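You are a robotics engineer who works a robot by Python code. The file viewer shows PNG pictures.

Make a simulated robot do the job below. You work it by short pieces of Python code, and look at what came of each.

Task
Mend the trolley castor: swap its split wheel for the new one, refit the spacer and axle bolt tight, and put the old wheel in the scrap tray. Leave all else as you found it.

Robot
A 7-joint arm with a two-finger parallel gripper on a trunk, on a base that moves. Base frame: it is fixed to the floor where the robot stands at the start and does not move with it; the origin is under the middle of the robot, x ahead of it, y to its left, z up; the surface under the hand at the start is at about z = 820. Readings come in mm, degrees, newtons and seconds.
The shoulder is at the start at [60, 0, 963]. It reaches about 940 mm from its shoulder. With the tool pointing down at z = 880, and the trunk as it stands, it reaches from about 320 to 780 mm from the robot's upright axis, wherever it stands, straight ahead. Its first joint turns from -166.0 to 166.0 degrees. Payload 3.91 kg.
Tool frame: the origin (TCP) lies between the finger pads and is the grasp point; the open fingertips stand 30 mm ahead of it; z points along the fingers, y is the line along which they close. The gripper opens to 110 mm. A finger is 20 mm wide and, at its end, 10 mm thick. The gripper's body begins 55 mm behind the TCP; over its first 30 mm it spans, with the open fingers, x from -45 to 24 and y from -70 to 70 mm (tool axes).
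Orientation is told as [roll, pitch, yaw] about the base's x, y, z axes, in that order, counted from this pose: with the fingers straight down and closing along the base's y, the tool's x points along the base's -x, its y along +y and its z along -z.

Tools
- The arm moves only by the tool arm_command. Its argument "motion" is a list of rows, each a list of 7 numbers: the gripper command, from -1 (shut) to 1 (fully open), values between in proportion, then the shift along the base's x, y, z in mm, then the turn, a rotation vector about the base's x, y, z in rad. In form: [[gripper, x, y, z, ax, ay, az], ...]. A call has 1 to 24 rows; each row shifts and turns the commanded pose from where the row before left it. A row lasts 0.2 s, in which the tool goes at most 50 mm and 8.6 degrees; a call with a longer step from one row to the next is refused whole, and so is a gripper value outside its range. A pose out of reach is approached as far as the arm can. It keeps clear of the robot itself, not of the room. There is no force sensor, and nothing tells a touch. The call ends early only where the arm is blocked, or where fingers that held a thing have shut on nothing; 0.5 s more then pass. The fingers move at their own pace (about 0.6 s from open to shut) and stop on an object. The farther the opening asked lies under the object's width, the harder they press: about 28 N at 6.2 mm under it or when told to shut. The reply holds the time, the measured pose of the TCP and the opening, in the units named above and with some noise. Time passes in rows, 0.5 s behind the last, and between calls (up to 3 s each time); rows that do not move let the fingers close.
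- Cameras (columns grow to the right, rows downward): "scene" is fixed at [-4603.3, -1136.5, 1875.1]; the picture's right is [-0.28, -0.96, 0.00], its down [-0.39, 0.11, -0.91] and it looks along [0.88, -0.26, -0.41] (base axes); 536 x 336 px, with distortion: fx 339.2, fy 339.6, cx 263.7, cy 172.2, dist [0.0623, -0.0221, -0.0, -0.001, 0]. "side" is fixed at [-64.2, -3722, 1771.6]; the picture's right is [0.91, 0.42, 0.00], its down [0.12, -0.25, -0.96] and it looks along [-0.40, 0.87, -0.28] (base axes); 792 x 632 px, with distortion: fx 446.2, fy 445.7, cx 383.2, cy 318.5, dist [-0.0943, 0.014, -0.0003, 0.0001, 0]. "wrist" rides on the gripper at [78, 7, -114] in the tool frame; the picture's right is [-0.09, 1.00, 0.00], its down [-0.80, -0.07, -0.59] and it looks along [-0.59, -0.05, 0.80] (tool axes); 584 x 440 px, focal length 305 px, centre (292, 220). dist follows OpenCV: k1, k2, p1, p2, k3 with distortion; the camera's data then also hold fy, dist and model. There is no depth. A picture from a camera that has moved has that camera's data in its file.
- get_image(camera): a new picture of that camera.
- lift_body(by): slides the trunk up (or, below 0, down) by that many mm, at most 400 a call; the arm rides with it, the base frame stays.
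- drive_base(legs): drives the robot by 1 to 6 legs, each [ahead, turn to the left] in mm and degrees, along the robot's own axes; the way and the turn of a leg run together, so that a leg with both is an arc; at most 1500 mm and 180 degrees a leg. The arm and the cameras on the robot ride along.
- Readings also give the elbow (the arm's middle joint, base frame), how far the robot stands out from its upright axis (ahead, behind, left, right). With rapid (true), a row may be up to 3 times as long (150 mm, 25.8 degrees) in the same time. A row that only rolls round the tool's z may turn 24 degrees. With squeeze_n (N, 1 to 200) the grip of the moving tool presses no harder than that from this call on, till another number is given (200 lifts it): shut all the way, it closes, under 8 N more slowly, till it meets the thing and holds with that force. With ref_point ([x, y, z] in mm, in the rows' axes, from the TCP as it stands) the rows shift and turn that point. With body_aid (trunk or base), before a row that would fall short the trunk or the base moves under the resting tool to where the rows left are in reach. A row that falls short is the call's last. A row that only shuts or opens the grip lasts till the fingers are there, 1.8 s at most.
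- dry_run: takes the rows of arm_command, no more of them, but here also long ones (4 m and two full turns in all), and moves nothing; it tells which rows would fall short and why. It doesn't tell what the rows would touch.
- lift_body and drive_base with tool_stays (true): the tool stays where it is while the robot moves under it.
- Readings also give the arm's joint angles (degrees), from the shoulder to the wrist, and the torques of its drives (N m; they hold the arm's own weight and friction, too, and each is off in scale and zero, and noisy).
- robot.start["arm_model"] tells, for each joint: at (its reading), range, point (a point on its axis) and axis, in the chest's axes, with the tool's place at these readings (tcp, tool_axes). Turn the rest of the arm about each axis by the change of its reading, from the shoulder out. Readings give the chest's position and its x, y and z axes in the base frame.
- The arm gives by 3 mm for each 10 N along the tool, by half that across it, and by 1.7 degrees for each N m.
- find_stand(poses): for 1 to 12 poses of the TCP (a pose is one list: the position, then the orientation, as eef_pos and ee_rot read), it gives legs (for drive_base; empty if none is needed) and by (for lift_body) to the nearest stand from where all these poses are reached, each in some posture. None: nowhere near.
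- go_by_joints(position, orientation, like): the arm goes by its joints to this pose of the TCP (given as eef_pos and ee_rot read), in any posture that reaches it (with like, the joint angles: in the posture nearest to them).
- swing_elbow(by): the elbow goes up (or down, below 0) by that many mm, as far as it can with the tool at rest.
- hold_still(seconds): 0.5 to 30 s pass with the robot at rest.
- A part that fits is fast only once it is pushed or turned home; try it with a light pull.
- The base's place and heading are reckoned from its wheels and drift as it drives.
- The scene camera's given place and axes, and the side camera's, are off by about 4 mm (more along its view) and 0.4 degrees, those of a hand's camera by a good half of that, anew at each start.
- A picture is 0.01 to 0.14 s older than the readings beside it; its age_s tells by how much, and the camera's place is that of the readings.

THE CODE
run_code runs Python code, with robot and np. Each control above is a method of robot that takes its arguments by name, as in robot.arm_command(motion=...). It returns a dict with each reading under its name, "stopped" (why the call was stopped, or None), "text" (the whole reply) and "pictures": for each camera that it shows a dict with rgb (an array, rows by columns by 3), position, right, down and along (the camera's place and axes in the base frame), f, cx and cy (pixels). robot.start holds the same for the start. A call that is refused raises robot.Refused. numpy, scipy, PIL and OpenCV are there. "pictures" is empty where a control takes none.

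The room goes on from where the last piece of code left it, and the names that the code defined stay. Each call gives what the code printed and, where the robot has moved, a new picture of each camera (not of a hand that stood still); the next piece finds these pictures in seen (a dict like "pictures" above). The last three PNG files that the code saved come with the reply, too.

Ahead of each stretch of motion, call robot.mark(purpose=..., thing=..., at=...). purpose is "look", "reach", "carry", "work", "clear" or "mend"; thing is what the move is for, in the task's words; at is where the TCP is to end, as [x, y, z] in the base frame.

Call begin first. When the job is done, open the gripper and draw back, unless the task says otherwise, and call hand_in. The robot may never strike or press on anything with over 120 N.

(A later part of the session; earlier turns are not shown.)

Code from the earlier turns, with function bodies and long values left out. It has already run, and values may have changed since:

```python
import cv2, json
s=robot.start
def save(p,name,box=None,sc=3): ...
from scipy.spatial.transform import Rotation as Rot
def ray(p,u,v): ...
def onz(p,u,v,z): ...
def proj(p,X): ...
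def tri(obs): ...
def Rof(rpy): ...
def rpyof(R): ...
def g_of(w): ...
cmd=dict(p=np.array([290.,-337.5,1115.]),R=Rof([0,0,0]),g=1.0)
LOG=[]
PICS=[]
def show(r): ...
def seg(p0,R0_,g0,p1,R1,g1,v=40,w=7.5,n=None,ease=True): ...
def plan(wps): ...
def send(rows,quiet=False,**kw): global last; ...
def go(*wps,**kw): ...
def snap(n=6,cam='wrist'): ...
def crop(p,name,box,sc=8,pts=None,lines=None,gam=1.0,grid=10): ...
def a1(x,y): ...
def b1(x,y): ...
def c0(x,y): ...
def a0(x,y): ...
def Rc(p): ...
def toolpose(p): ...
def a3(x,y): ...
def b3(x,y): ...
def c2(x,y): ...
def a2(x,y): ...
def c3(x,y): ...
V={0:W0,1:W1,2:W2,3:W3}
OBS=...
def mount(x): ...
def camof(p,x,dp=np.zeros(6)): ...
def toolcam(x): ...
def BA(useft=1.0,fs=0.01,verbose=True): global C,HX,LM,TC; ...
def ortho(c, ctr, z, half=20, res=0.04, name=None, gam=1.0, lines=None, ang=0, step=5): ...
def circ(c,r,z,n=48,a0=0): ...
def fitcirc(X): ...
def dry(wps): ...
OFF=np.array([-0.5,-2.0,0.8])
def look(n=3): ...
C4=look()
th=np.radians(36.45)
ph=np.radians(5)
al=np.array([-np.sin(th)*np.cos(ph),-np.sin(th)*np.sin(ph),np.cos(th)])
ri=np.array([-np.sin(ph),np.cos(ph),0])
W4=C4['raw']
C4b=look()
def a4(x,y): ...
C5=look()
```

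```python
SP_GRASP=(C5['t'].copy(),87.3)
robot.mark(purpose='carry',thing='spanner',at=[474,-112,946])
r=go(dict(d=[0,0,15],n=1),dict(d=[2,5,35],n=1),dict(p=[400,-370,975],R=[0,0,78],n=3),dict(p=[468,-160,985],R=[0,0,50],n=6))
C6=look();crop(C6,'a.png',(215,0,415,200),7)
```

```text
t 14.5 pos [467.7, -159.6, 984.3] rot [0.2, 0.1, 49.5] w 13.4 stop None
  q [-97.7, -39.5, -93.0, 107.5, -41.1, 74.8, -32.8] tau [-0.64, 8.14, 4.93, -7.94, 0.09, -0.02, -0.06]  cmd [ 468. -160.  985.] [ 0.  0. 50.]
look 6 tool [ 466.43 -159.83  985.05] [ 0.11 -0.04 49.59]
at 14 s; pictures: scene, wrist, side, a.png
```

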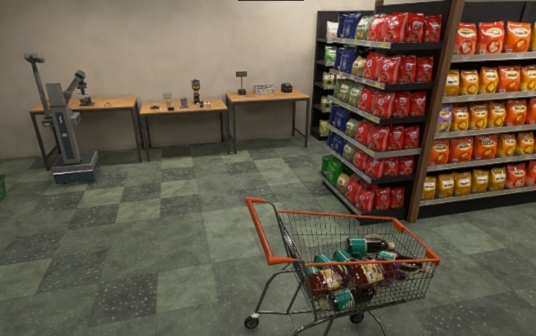

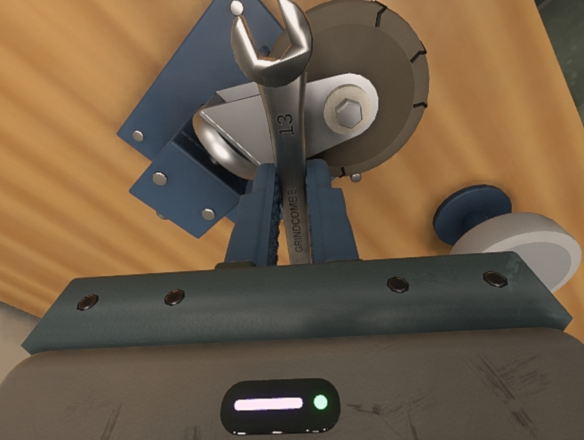

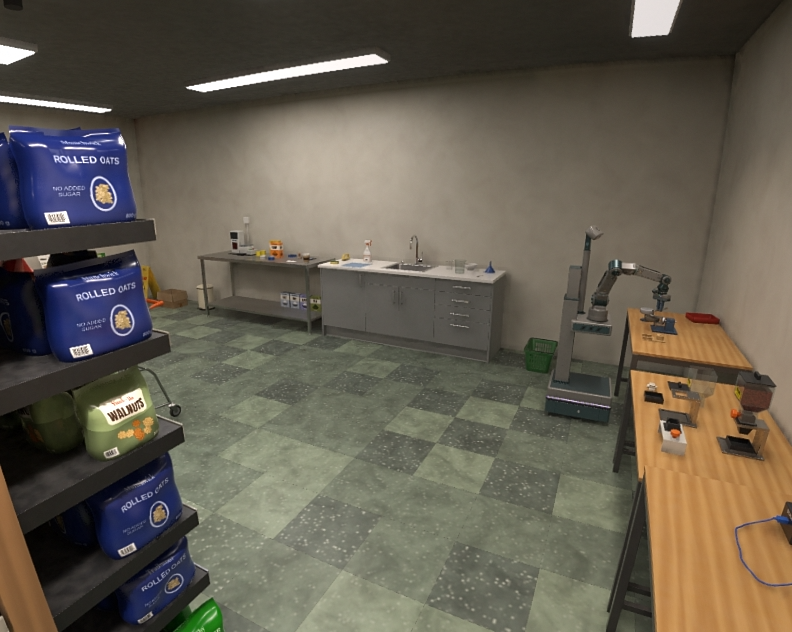

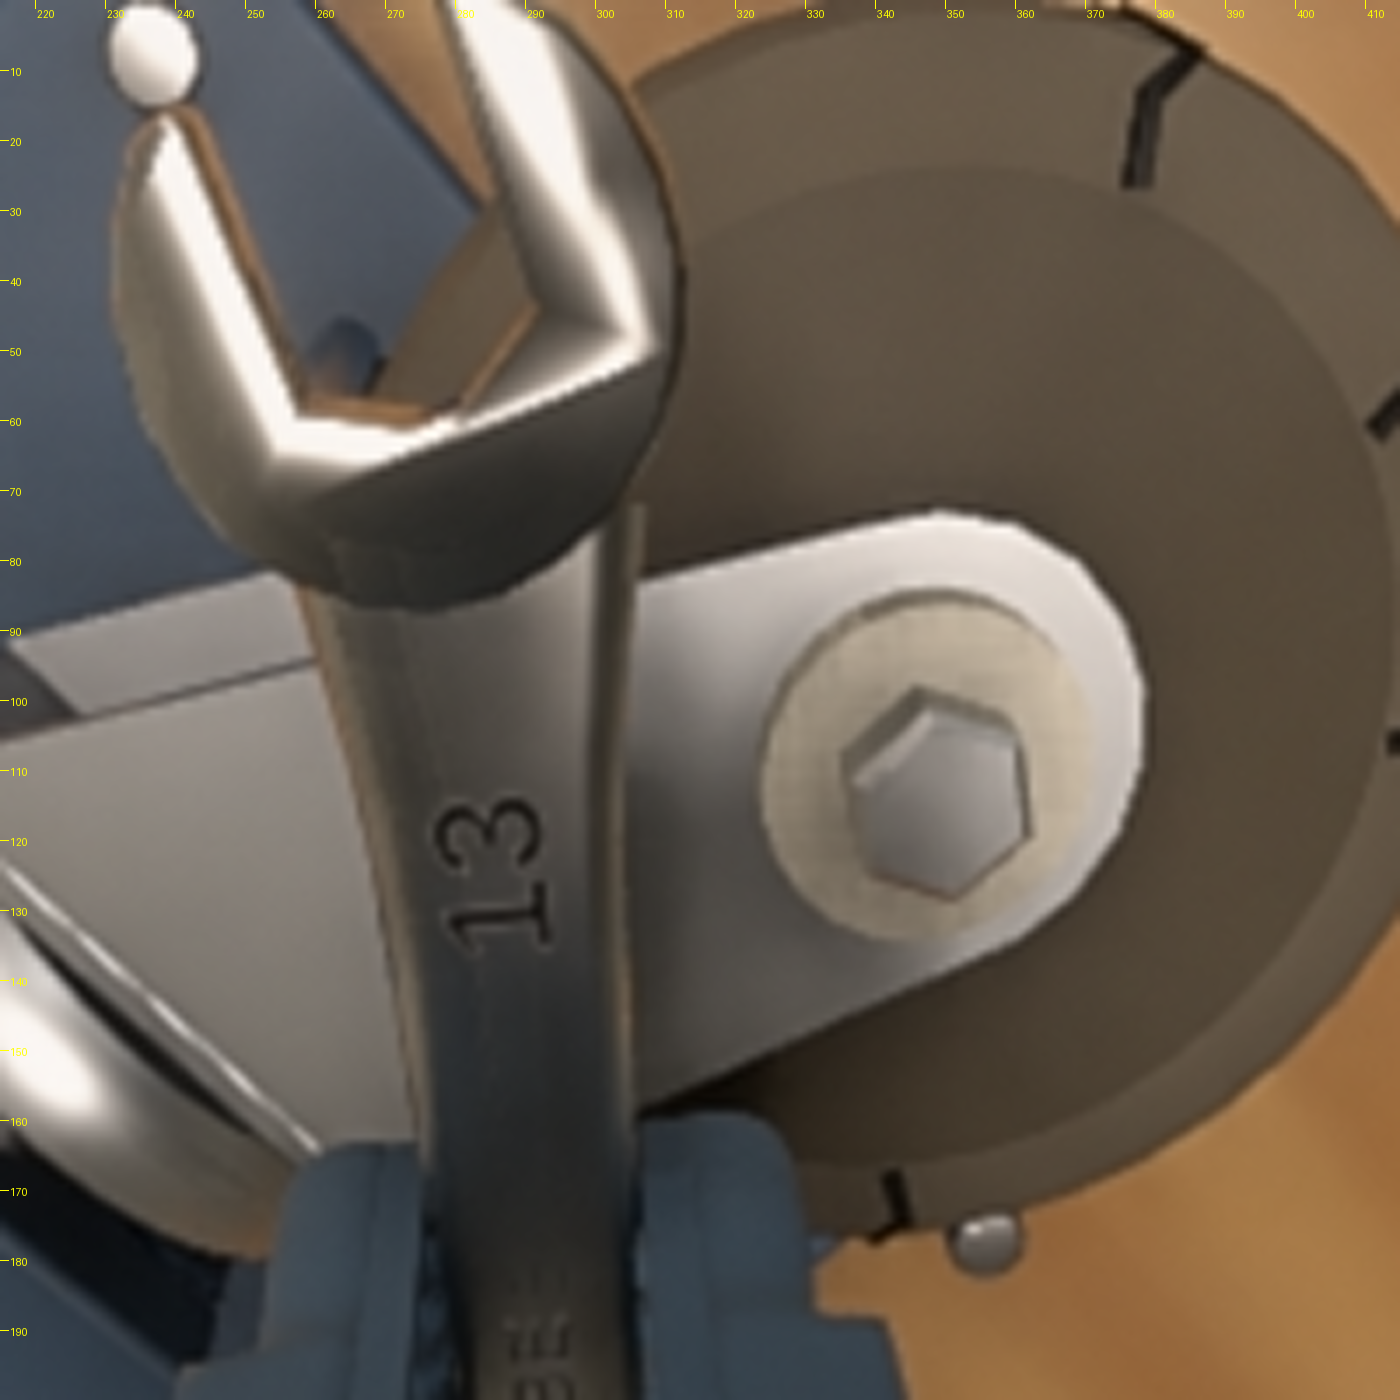

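```python
def a6(x,y): return (215+x/7,y/7)
V[6]=C6['raw'];V[5]=C5['raw']
OBS['screwN'][6]=a6(154,57)
OBS['pin2']={1:a1(1067,709),6:a6(988,1246)}
OBS['crack4']={1:a1(530,301),6:a6(1137,188)}
OBS['crack'][6]=a6(1372,435)
OBS['crack5']={1:a1(946,748),6:a6(892,1171)}
OBS['hexb180']={1:a1(711,570),6:a6(1009,720)}
OBS['hexb240']={1:a1(654,601),6:a6(918,686)}
OBS['hext0']={1:a1(714,711),6:a6(860,866)}
OBS['hext60']={1:a1(768,683),6:a6(949,903)}
OBS['hext120']={1:a1(768,625),6:a6(1033,835)}
OBS['hext300']={1:a1(658,688),6:a6(848,781)}
OBS['spacer']={1:a1(709,624),6:a6(928,775)}
OBS['railFR'][5]=(190+173/5,773/5)
def blob(c,uv,rad=14,dark=True):
    u,v=int(uv[0]),int(uv[1]);g=np.asarray(c['rgb'])[v-rad:v+rad,u-rad:u+rad].mean(2)
    if not dark: g=255-g
    bg=np.median(g[g>np.percentile(g,50)]);fg=np.percentile(g,3);w=np.clip(((bg-g)/(bg-fg)-0.25)*2,0,1)
    Y,X=np.mgrid[v-rad:v+rad,u-rad:u+rad]+.5;return ((w*X).sum()/w.sum(),(w*Y).sum()/w.sum())
OBS['hole'][5]=blob(C5,(134,233))
BA(1.0)
crop(C6,'a.png',(425,175,584,300),8)
# jaw in tool frame (mirror z so that ortho works like a top view: x, -y, -z)
def tcam(c):
    F=np.diag([1,-1,-1.]);q=dict(TC)
    for k in ['position','right','down','along']: q[k]=F@TC[k]
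    q['rgb']=c['rgb'];return q
ortho(tcam(C6),np.array([64,0.]),-21,16,0.03,'b.png',lines=[circ([63.9,3.6],7.5,-21,6,15)])
ortho(C[6],np.array([430,-156.]),927,16,0.03,'c.png')
```

```text
cost 51.68214791495497 HX [-2.25 -0.48  6.59  0.11 -0.13 -0.16 -0.  ] sd [0.33 0.29 0.46 0.07 0.08 0.08 0.01]
[[ 0.05 -0.18  0.21 -0.02 -0.04 -0.05]
 [-0.28  0.25 -0.41  0.05  0.07  0.05]
 [ 0.19 -0.24  0.09 -0.03 -0.04 -0.05]
 [-0.1   0.41 -0.18  0.03  0.02  0.02]
 [-0.77  0.15  0.02  0.01  0.01  0.01]
 [ 0.15 -0.23  0.15 -0.04 -0.01  0.02]
 [ 0.61 -0.1   0.04 -0.   -0.01 -0.  ]]
hole [ 459.52 -436.49  854.45] 0.2
blkNL [ 440.67 -411.29  853.98] 0.23
blkNR [ 439.11 -460.48  854.13] 0.25
blkFL [ 480.18 -412.48  853.86] 0.36
blkNLb [ 440.63 -411.35  825.44] 0.18
ring [ 382.52 -358.37  847.03] 0.29
railFL [ 410.39 -395.36  840.64] 0.13
railFR [ 408.39 -465.11  840.38] 0.42
brdNL [ 351.78 -384.28  822.59] 0.32
brdFL [ 490.67 -388.1   823.5 ] 0.14
screwN [ 445.69 -236.68  831.87] 0.25
screwF [ 580.87 -240.58  831.13] 0.08
pin [ 452.42 -205.26  902.4 ] 0.26
forkR [ 486.94 -213.81  917.15] 0.65
forkLow [ 487.61 -213.86  874.53] 0.22
crack [ 388.63 -148.    910.05] 0.22
crack2 [ 400.2  -126.64  910.04] 0.16
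crack3 [ 441.3  -194.62  909.49] 0.11
plateN [ 432.44 -251.02  825.93] 0.31
plateF [ 594.82 -255.27  827.86] 0.24
post [ 519.01 -215.79  910.  ] 0.16
pin2 [ 455.07 -108.96  902.4 ] 0.04
crack4 [ 391.86 -174.15  910.58] 0.1
crack5 [ 454.72 -126.06  910.45] 0.11
hexb180 [ 420.81 -155.48  923.21] 0.27
hexb240 [ 424.16 -162.37  923.2 ] 0.15
hext0 [ 435.56 -156.76  929.2 ] 0.56
hext60 [ 432.39 -149.95  929.71] 0.03
hext120 [ 424.49 -149.8   930.39] 0.02
hext300 [ 431.81 -162.75  929.97] 0.05
spacer [ 427.98 -156.25  922.37] 0.1
ft [array([ 0.44, -1.13]), array([1.13, 1.48]), array([-0.2 ,  0.21]), array([ 1.08, -0.68]), array([1.27, 1.42]), array([-0.38, -0.15]), array([-0.74,  1.4 ]), array([ 1.78, -0.68]), array([-1.38,  0.28])]
at 14 s; pictures: a.png, b.png, c.png
```

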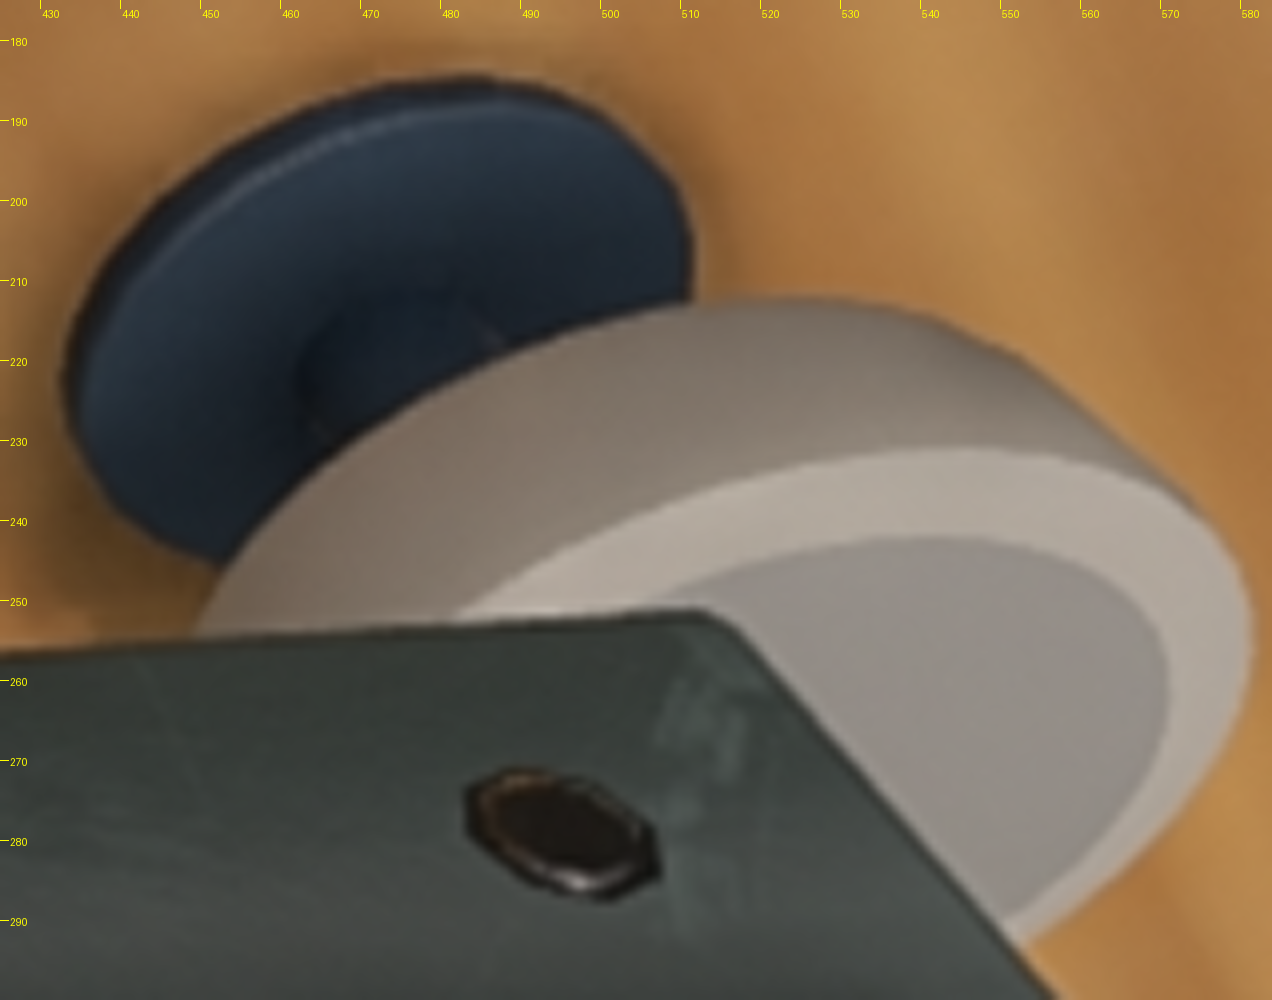

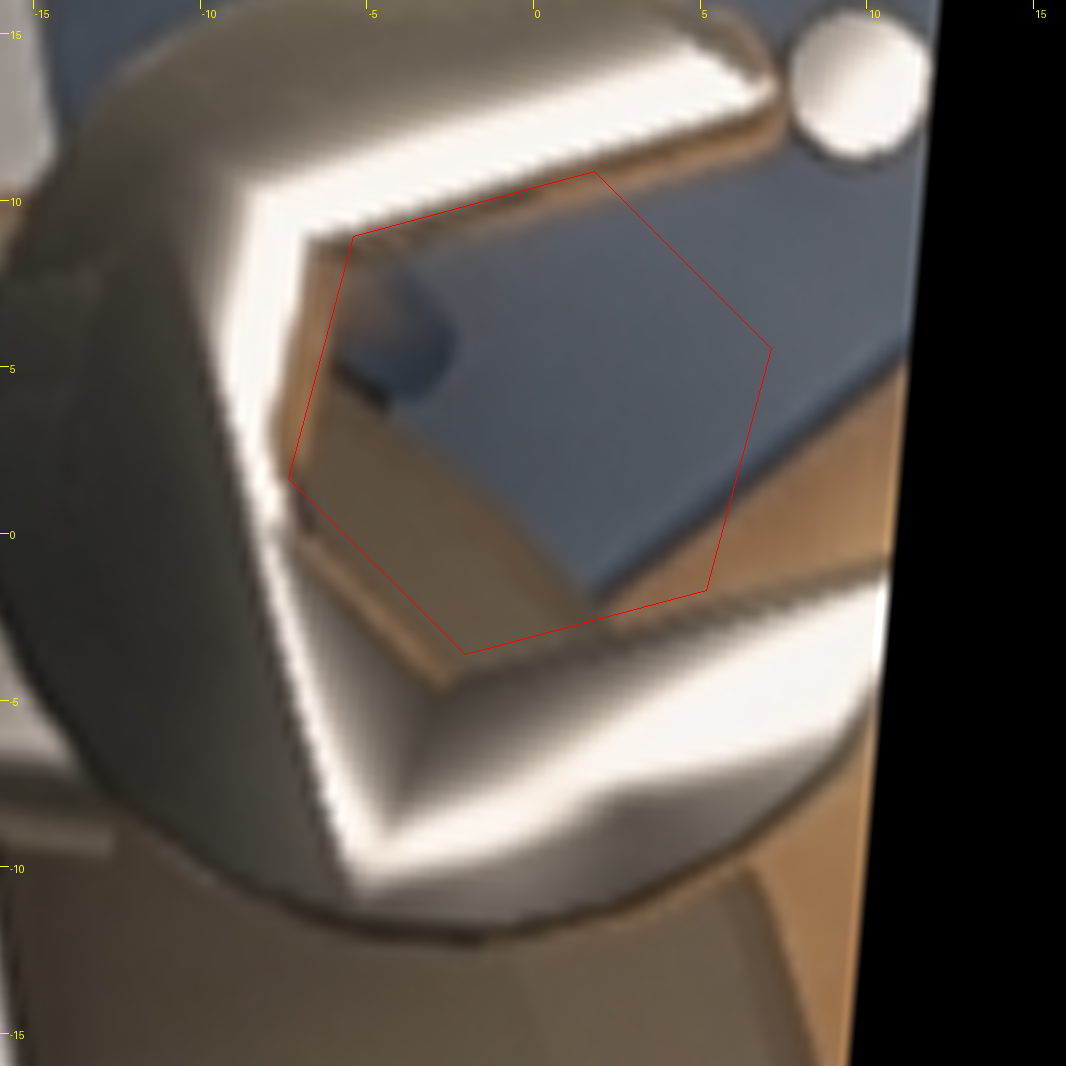

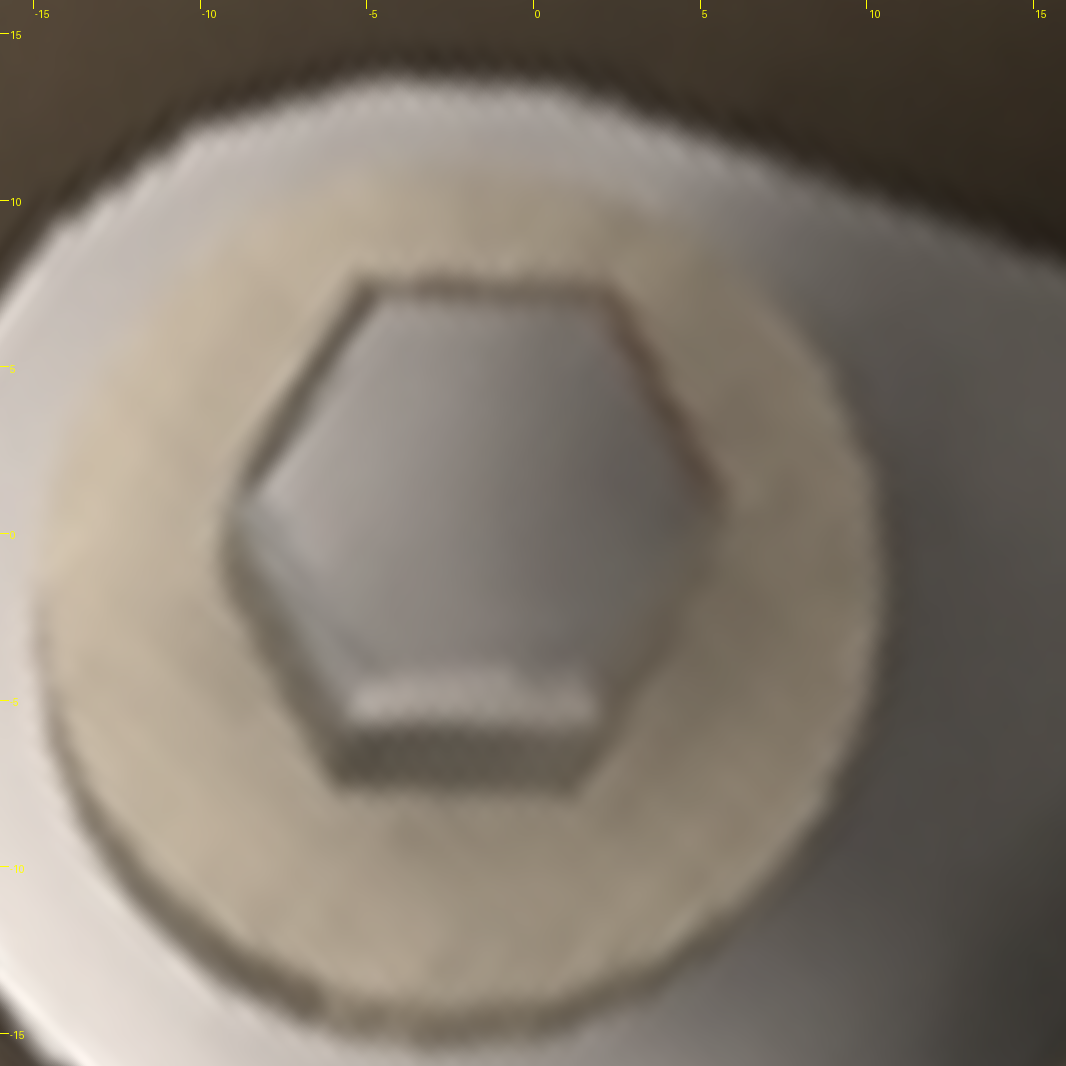

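```python
BOLT=np.array([428.15,-156.2]);SEAT=np.array([63.5,-3.1,21.4])
def u2(a): return np.array([np.cos(np.radians(a)),np.sin(np.radians(a)),0])
def sp_pose(yaw,out=0,z=926.8,lat=0):
    R=Rof([0,0,yaw]);return np.r_[BOLT,z]-out*u2(yaw+195)+lat*u2(yaw+285)-R@SEAT
def totool(c,X): return c['R'].T@(np.array(X,float)-c['t'])
def jawview(c,name='a.png',hexa=-1,ztop=930):
    yaw=rpyof(c['R'])[2];S=c['t']+c['R']@SEAT;d=np.r_[BOLT,0]-S
    print('seat',S,'out',d@u2(yaw+195),'lat',d@u2(yaw+285))
    ortho(c,S[:2],927,22,0.04,name,ang=yaw+105,lines=[circ(BOLT,7.5,ztop,6,hexa),circ(BOLT,12.9,922.6)])
p1=sp_pose(44,15.5);print(p1)
r=go(dict(p=p1+[2,2,16],R=[0,0,44],n=3),dict(p=p1,n=3))
C7=look();jawview(C7)
```

```text
[479.66 -96.57 948.2 ]
t 16.0 pos [478.4, -96.9, 948.0] rot [0.0, 0.0, 44.0] w 13.4 stop None
  q [-107.2, -37.9, -98.2, 112.1, -41.0, 68.0, -18.9] tau [-0.38, 7.95, 4.42, -7.83, 0.01, 0.1, -0.07]  cmd [479.66 -96.57 948.2 ] [ 0.  0. 44.]
look 7 tool [480.94 -96.54 949.43] [ 0.19  0.11 43.96]
seat [ 437.3  -142.82  928.14] out 16.179730769467238 lat -0.943985138655594
at 16 s; pictures: scene, wrist, side, a.png
```

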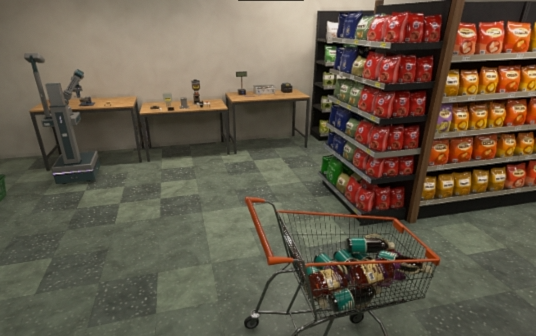

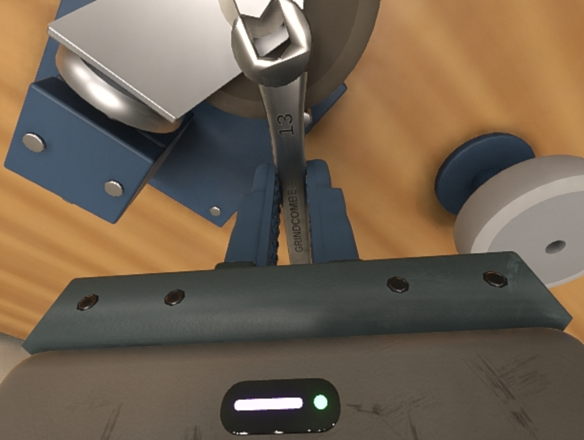

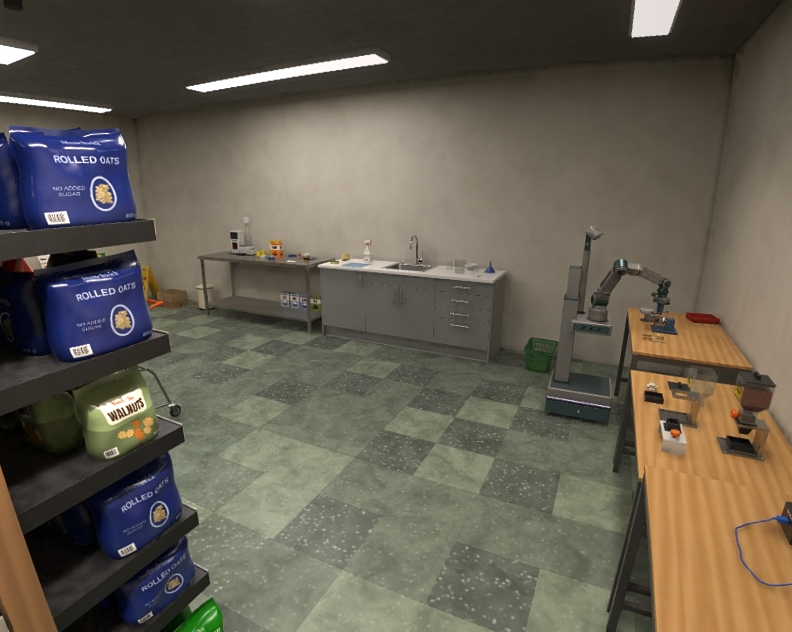

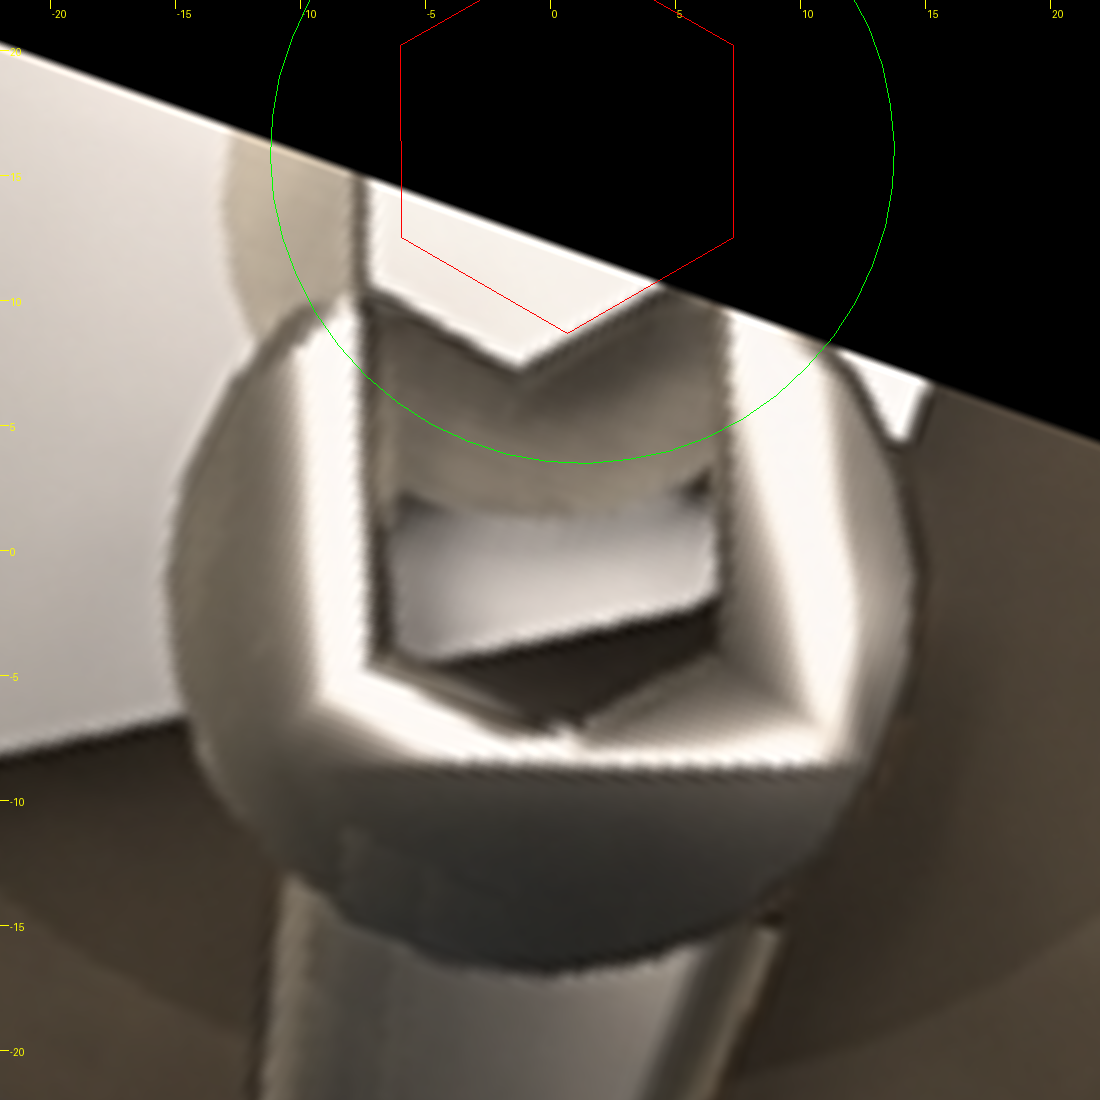

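```python
robot.mark(purpose='work',thing='axle bolt',at=[float(x) for x in sp_pose(44,0.7,lat=1.0)])
r=go(dict(p=sp_pose(44,15,lat=1.0),n=1),dict(p=sp_pose(44,10.5,lat=1.0),n=3))
C8=look();jawview(C8)
```

```text
t 17.0 pos [478.8, -96.9, 949.5] rot [0.0, -0.2, 44.0] w 13.4 stop None
  q [-106.5, -38.0, -97.9, 112.2, -41.0, 67.8, -19.3] tau [2.85, 8.16, 2.87, -6.28, -0.7, 1.24, -0.13]  cmd [ 477.94 -101.37  948.2 ] [ 0.  0. 44.]
look 8 tool [479.29 -97.43 948.16] [ 0.14 -0.2  43.91]
seat [ 435.71 -143.6   926.53] out 14.69073247223999 lat 0.034817302468236846
at 17 s; pictures: scene, wrist, side, a.png
```

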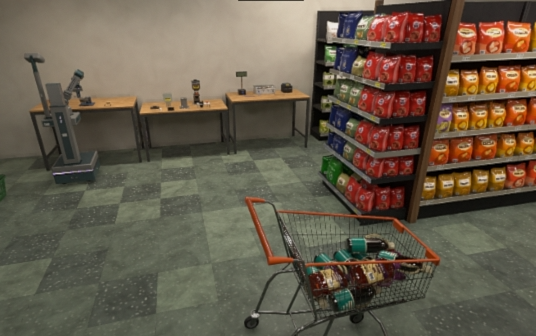

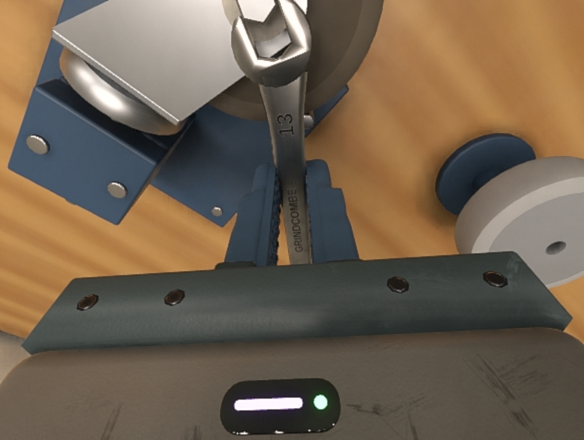

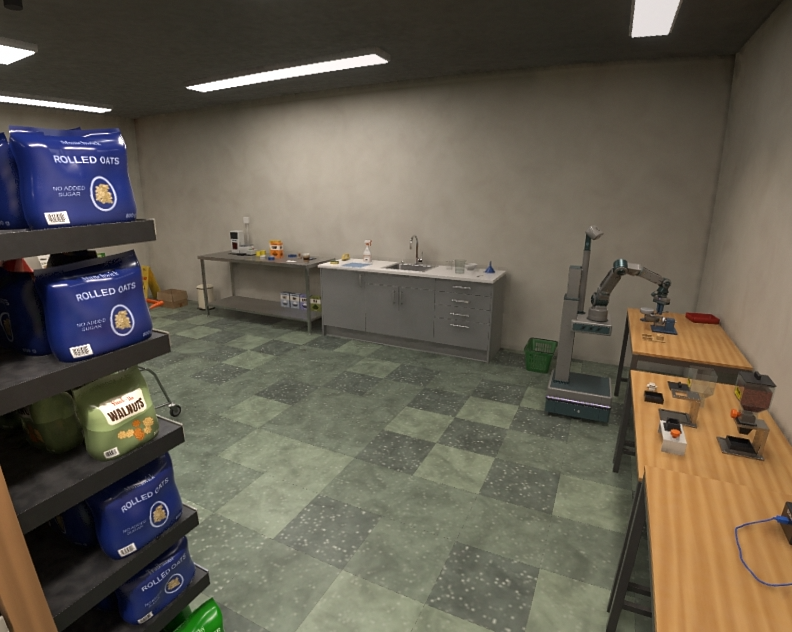

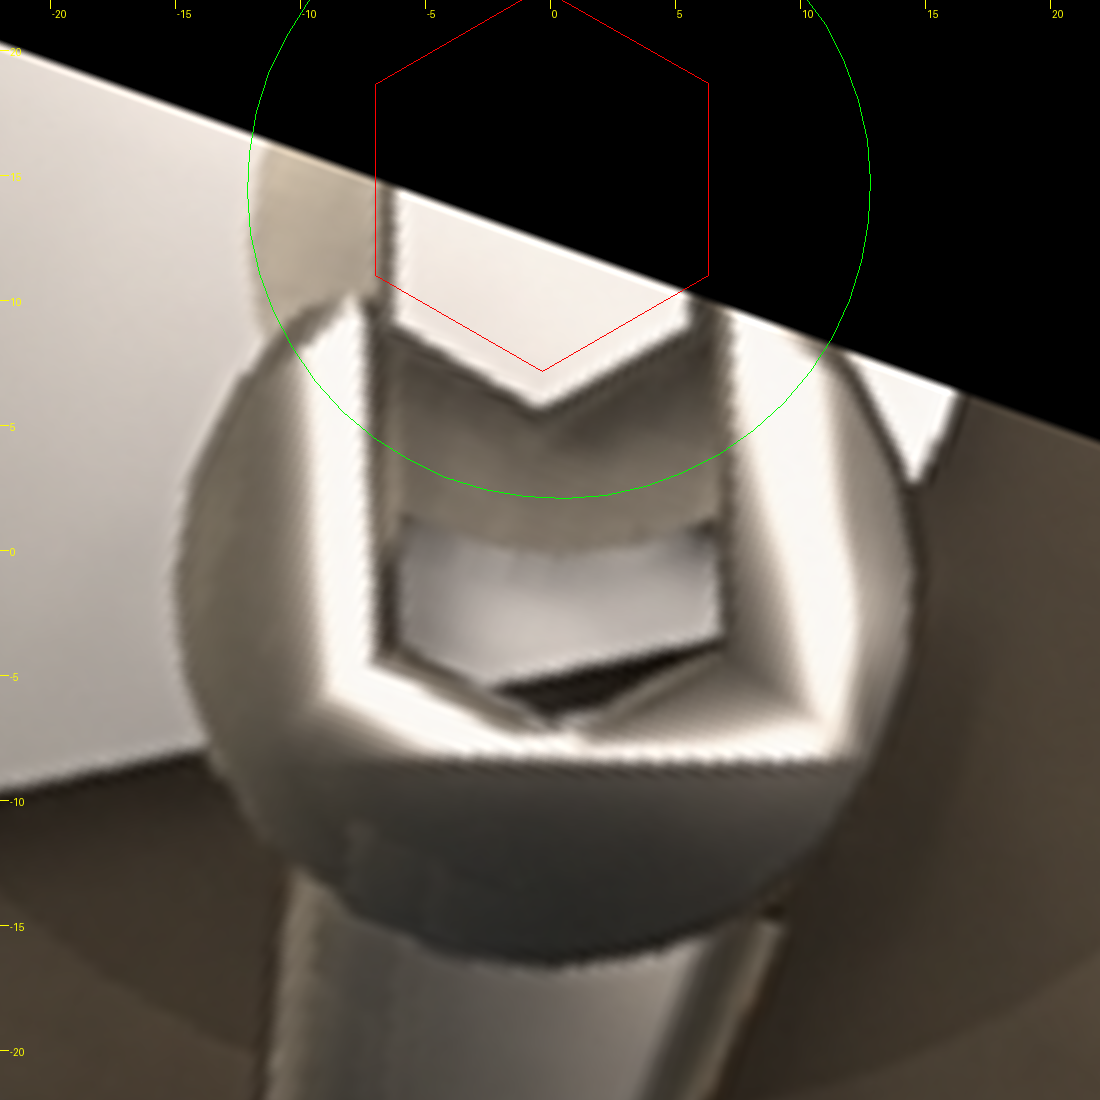

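```python
AM=s['arm_model']
def fk(q,chest):
    R=np.eye(3);t=np.zeros(3);pts=[];axs=[]
    for i in range(7):
        a=R@np.array(AM['axis'][i]);a/=np.linalg.norm(a);p=R@np.array(AM['point'][i])+t
        pts.append(p+chest);axs.append(a)
        Ri=Rot.from_rotvec(a*np.radians(q[i]-AM['at'][i])).as_matrix();R=Ri@R;t=Ri@(t-p)+p
    return R@np.array(AM['tcp'])+t+chest,np.array(pts),np.array(axs)
def wrench(r,r0,at=None):
    tcp,pts,axs=fk(r['joint angles'],np.array(r['chest position']))
    if at is None: at=tcp
    J=np.array([np.r_[np.cross(a,(at-p)/1000),a] for p,a in zip(pts,axs)])
    dt=-(np.array(r['joint torques'])-np.array(r0['joint torques'] if isinstance(r0,dict) else r0))
    w=1/np.array([.35,.35,.2,.2,.06,.06,.06])
    F=np.linalg.lstsq(J[:,:3]*w[:,None],dt*w,rcond=None)[0]
    W_=np.linalg.lstsq(J*w[:,None],dt*w,rcond=None)[0]
    print('force on tool',F,'res',dt-J[:,:3]@F,'| 6d',W_);return F
F=wrench(LOG[-1],LOG[-2],np.r_[BOLT,927]);print('along',F@u2(239),'lat(left)',F@u2(329))
for r in LOG: print(fk(r['joint angles'],np.array(r['chest position']))[0],r['eef_pos'])
crop(C7,'a.png',(222,0,322,95),11);crop(C8,'b.png',(222,0,322,95),11)
C8b=look();crop(C8b,'c.png',(222,0,322,95),11)
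```

```text
force on tool [3.76 5.03 1.19] res [-0.79 -0.38 -0.7  -0.84  0.1   0.02  0.02] | 6d [11.3   4.99 -0.01  0.01  1.83 -0.46]
along -6.247600122100663 lat(left) 0.6332139371078437
[ 385.59 -170.04 1038.99] [385.0, -172.0, 1039.1]
[ 382.73 -301.19 1004.6 ] [381.3, -302.0, 1005.0]
[ 380.11 -412.74  924.99] [378.7, -412.9, 925.4]
[ 378.77 -442.16  890.07] [378.3, -441.2, 891.7]
[ 379.61 -444.85  863.25] [379.5, -445.4, 863.6]
[ 467.96 -159.33  984.26] [467.7, -159.6, 984.3]
[480.16 -96.08 947.79] [478.4, -96.9, 948.0]
[479.7  -98.35 948.16] [478.8, -96.9, 949.5]
look 9 tool [479.29 -97.43 948.16] [ 0.14 -0.2  43.91]
at 17 s; pictures: a.png, b.png, c.png
```

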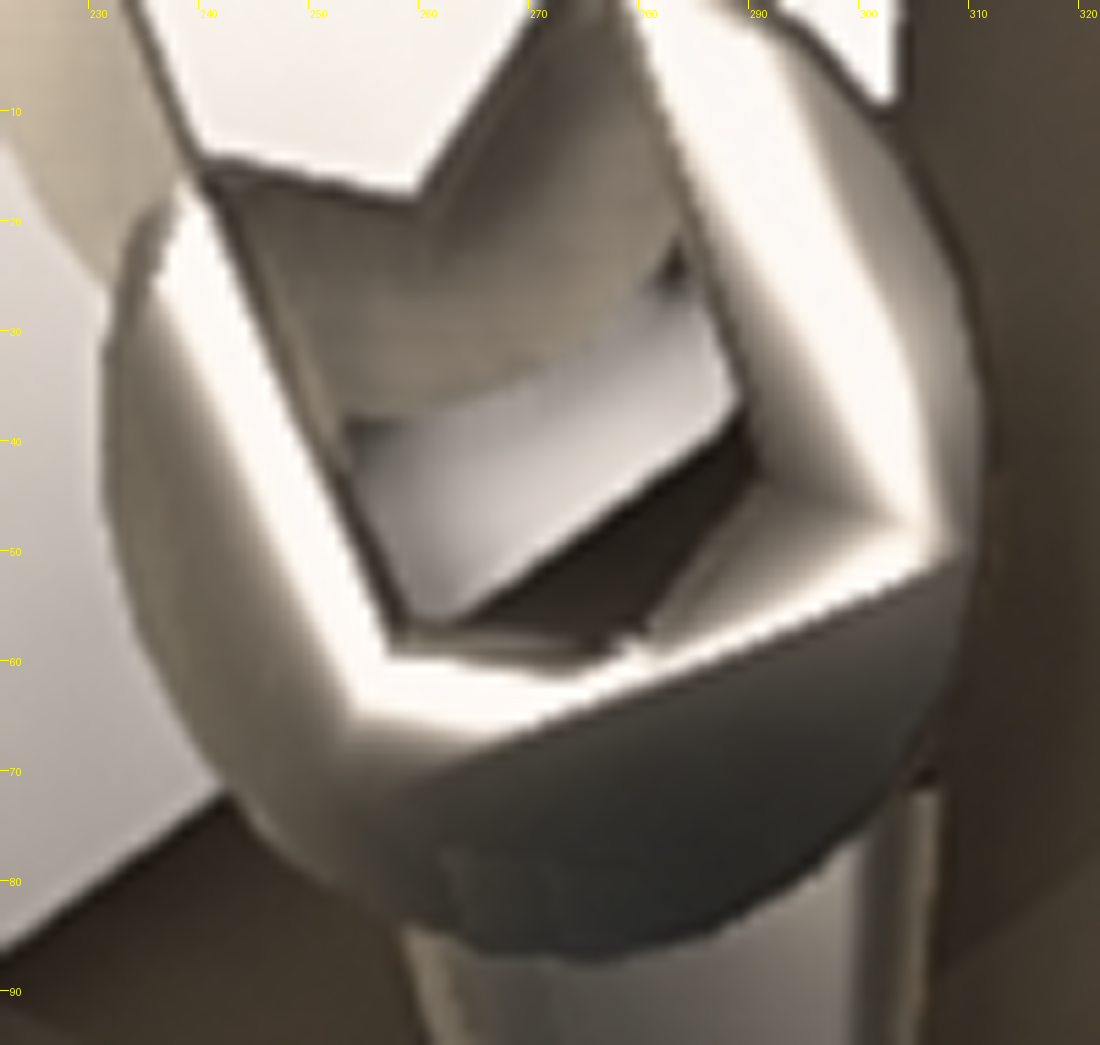

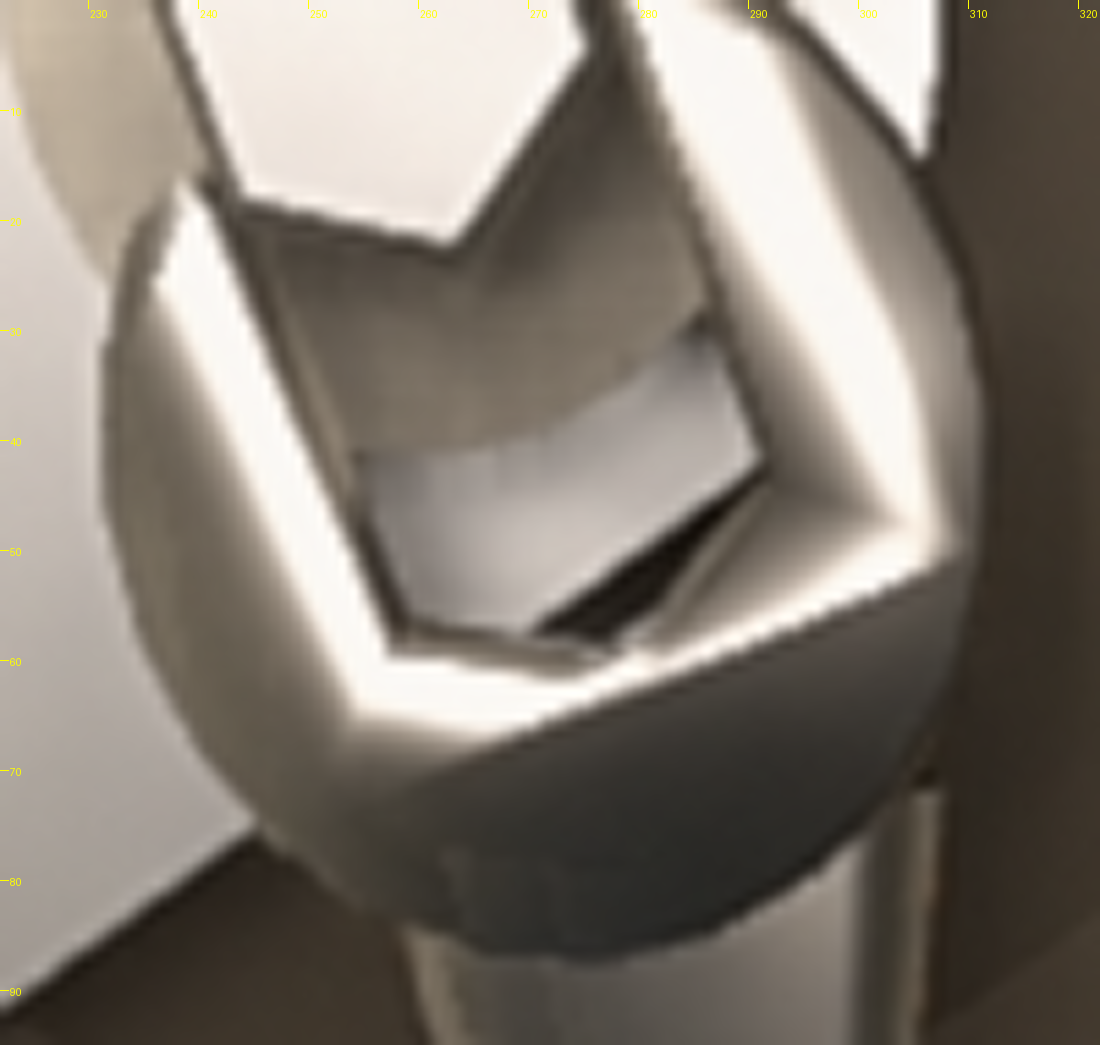

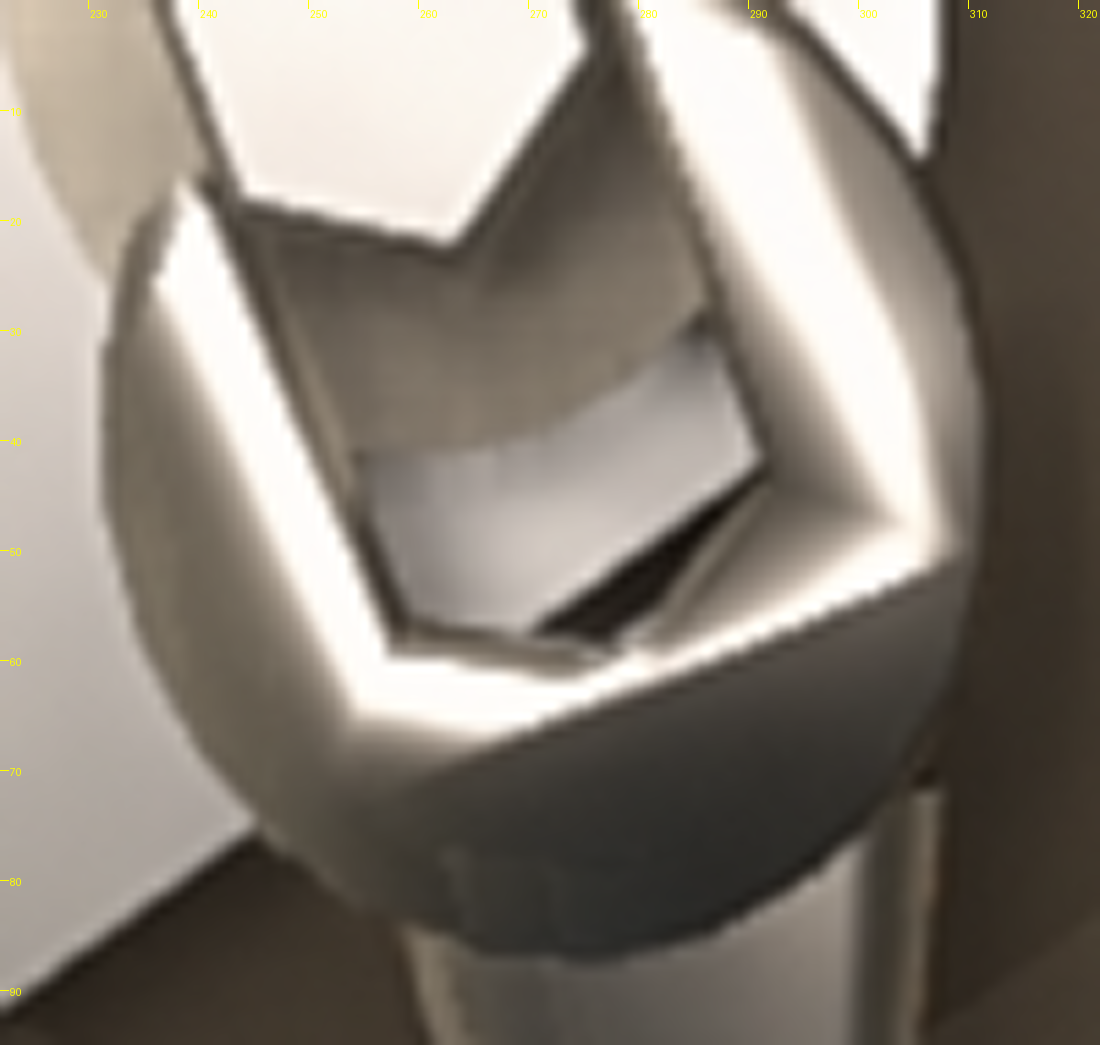

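```python
TAU0=LOG[-2]
r=go(dict(p=sp_pose(44,11.0,lat=1.9),n=2))
C9=look();crop(C9,'a.png',(222,0,322,95),11)
F=wrench(r,TAU0,np.r_[BOLT,927]);print('along',F@u2(239),'lat(left)',F@u2(329))
```

```text
t 17.5 pos [479.0, -97.0, 949.4] rot [0.2, -0.1, 43.9] w 13.4 stop None
  q [-106.7, -38.0, -98.0, 112.1, -41.0, 67.9, -19.2] tau [1.29, 7.99, 3.16, -7.74, -0.56, 0.91, -0.1]  cmd [ 478.97 -101.41  948.2 ] [ 0.  0. 44.]
look 10 tool [479.39 -97.52 948.02] [ 0.18 -0.11 43.8 ]
force on tool [ 2.11  3.68 -0.38] res [ 0.01  0.16 -0.06 -0.02  0.02 -0.   -0.04] | 6d [ 2.01  3.49 -0.26  0.07 -0.01  0.03]
along -4.2394013449863985 lat(left) -0.0820122270384495
at 18 s; pictures: scene, wrist, side, a.png
```

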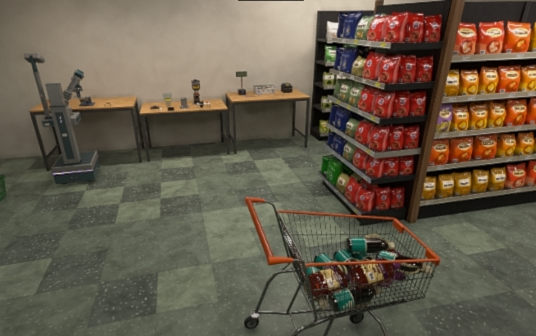

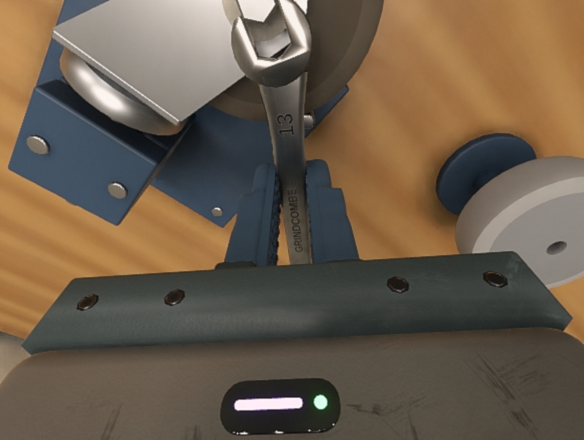

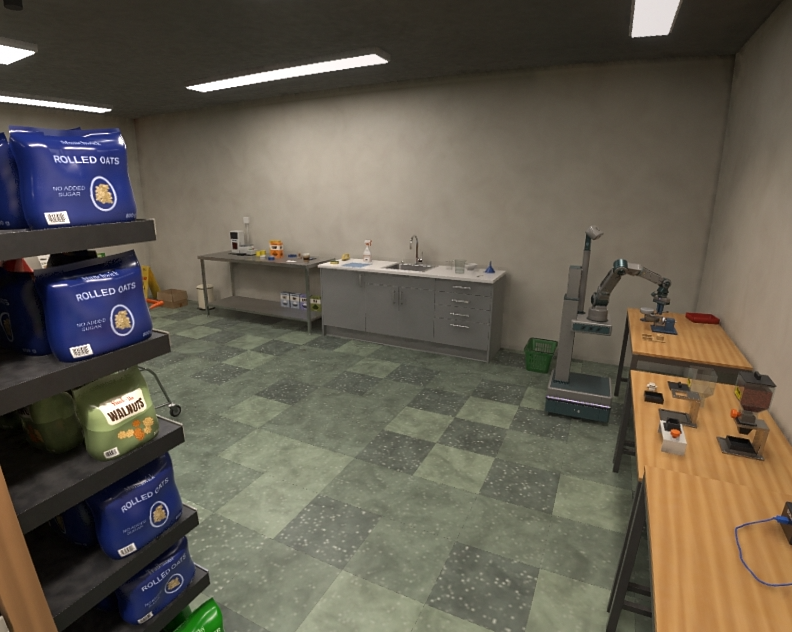

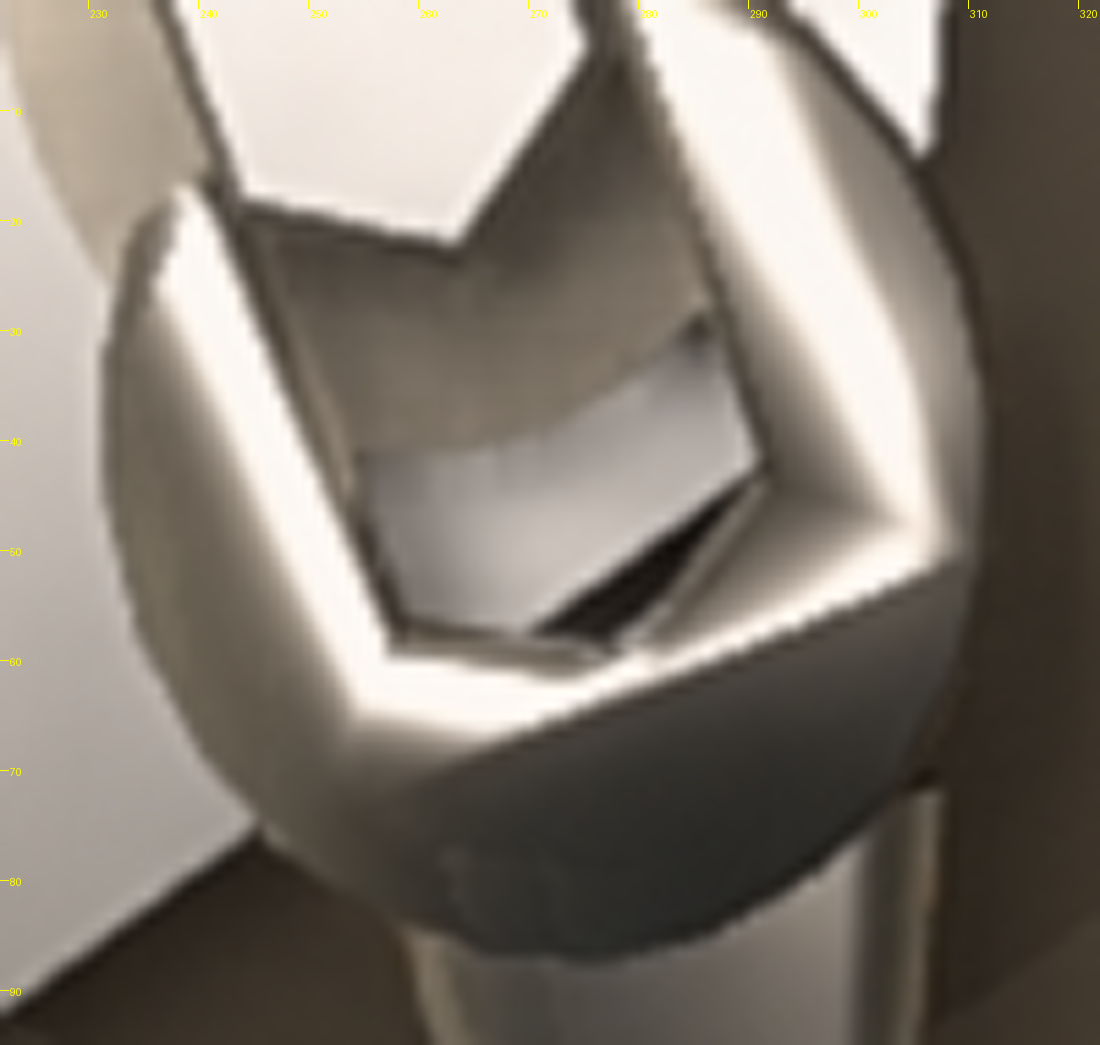

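```python
r=go(dict(p=sp_pose(44,7,lat=1.7),n=3))
C9=look();crop(C9,'a.png',(222,0,322,95),11)
F=wrench(r,TAU0,np.r_[BOLT,927]);print('along',F@u2(239),'lat(left)',F@u2(329))
```

```text
t 18.2 pos [479.2, -97.4, 949.9] rot [0.2, -0.5, 43.9] w 13.4 stop None
  q [-106.1, -38.1, -97.7, 112.2, -40.8, 67.6, -19.5] tau [5.61, 7.94, 1.59, -6.69, -1.39, 2.18, -0.24]  cmd [ 476.74 -104.73  948.2 ] [ 0.  0. 44.]
look 11 tool [479.65 -99.78 949.24] [ 0.17 -0.56 43.92]
force on tool [5.91 9.38 0.05] res [-1.62  0.27 -0.81 -0.61  0.06  0.03  0.03] | 6d [15.05 10.61 -2.12 -0.41  2.24 -0.49]
along -11.078180292913105 lat(left) 0.23386206355412156
at 18 s; pictures: scene, wrist, side, a.png
```

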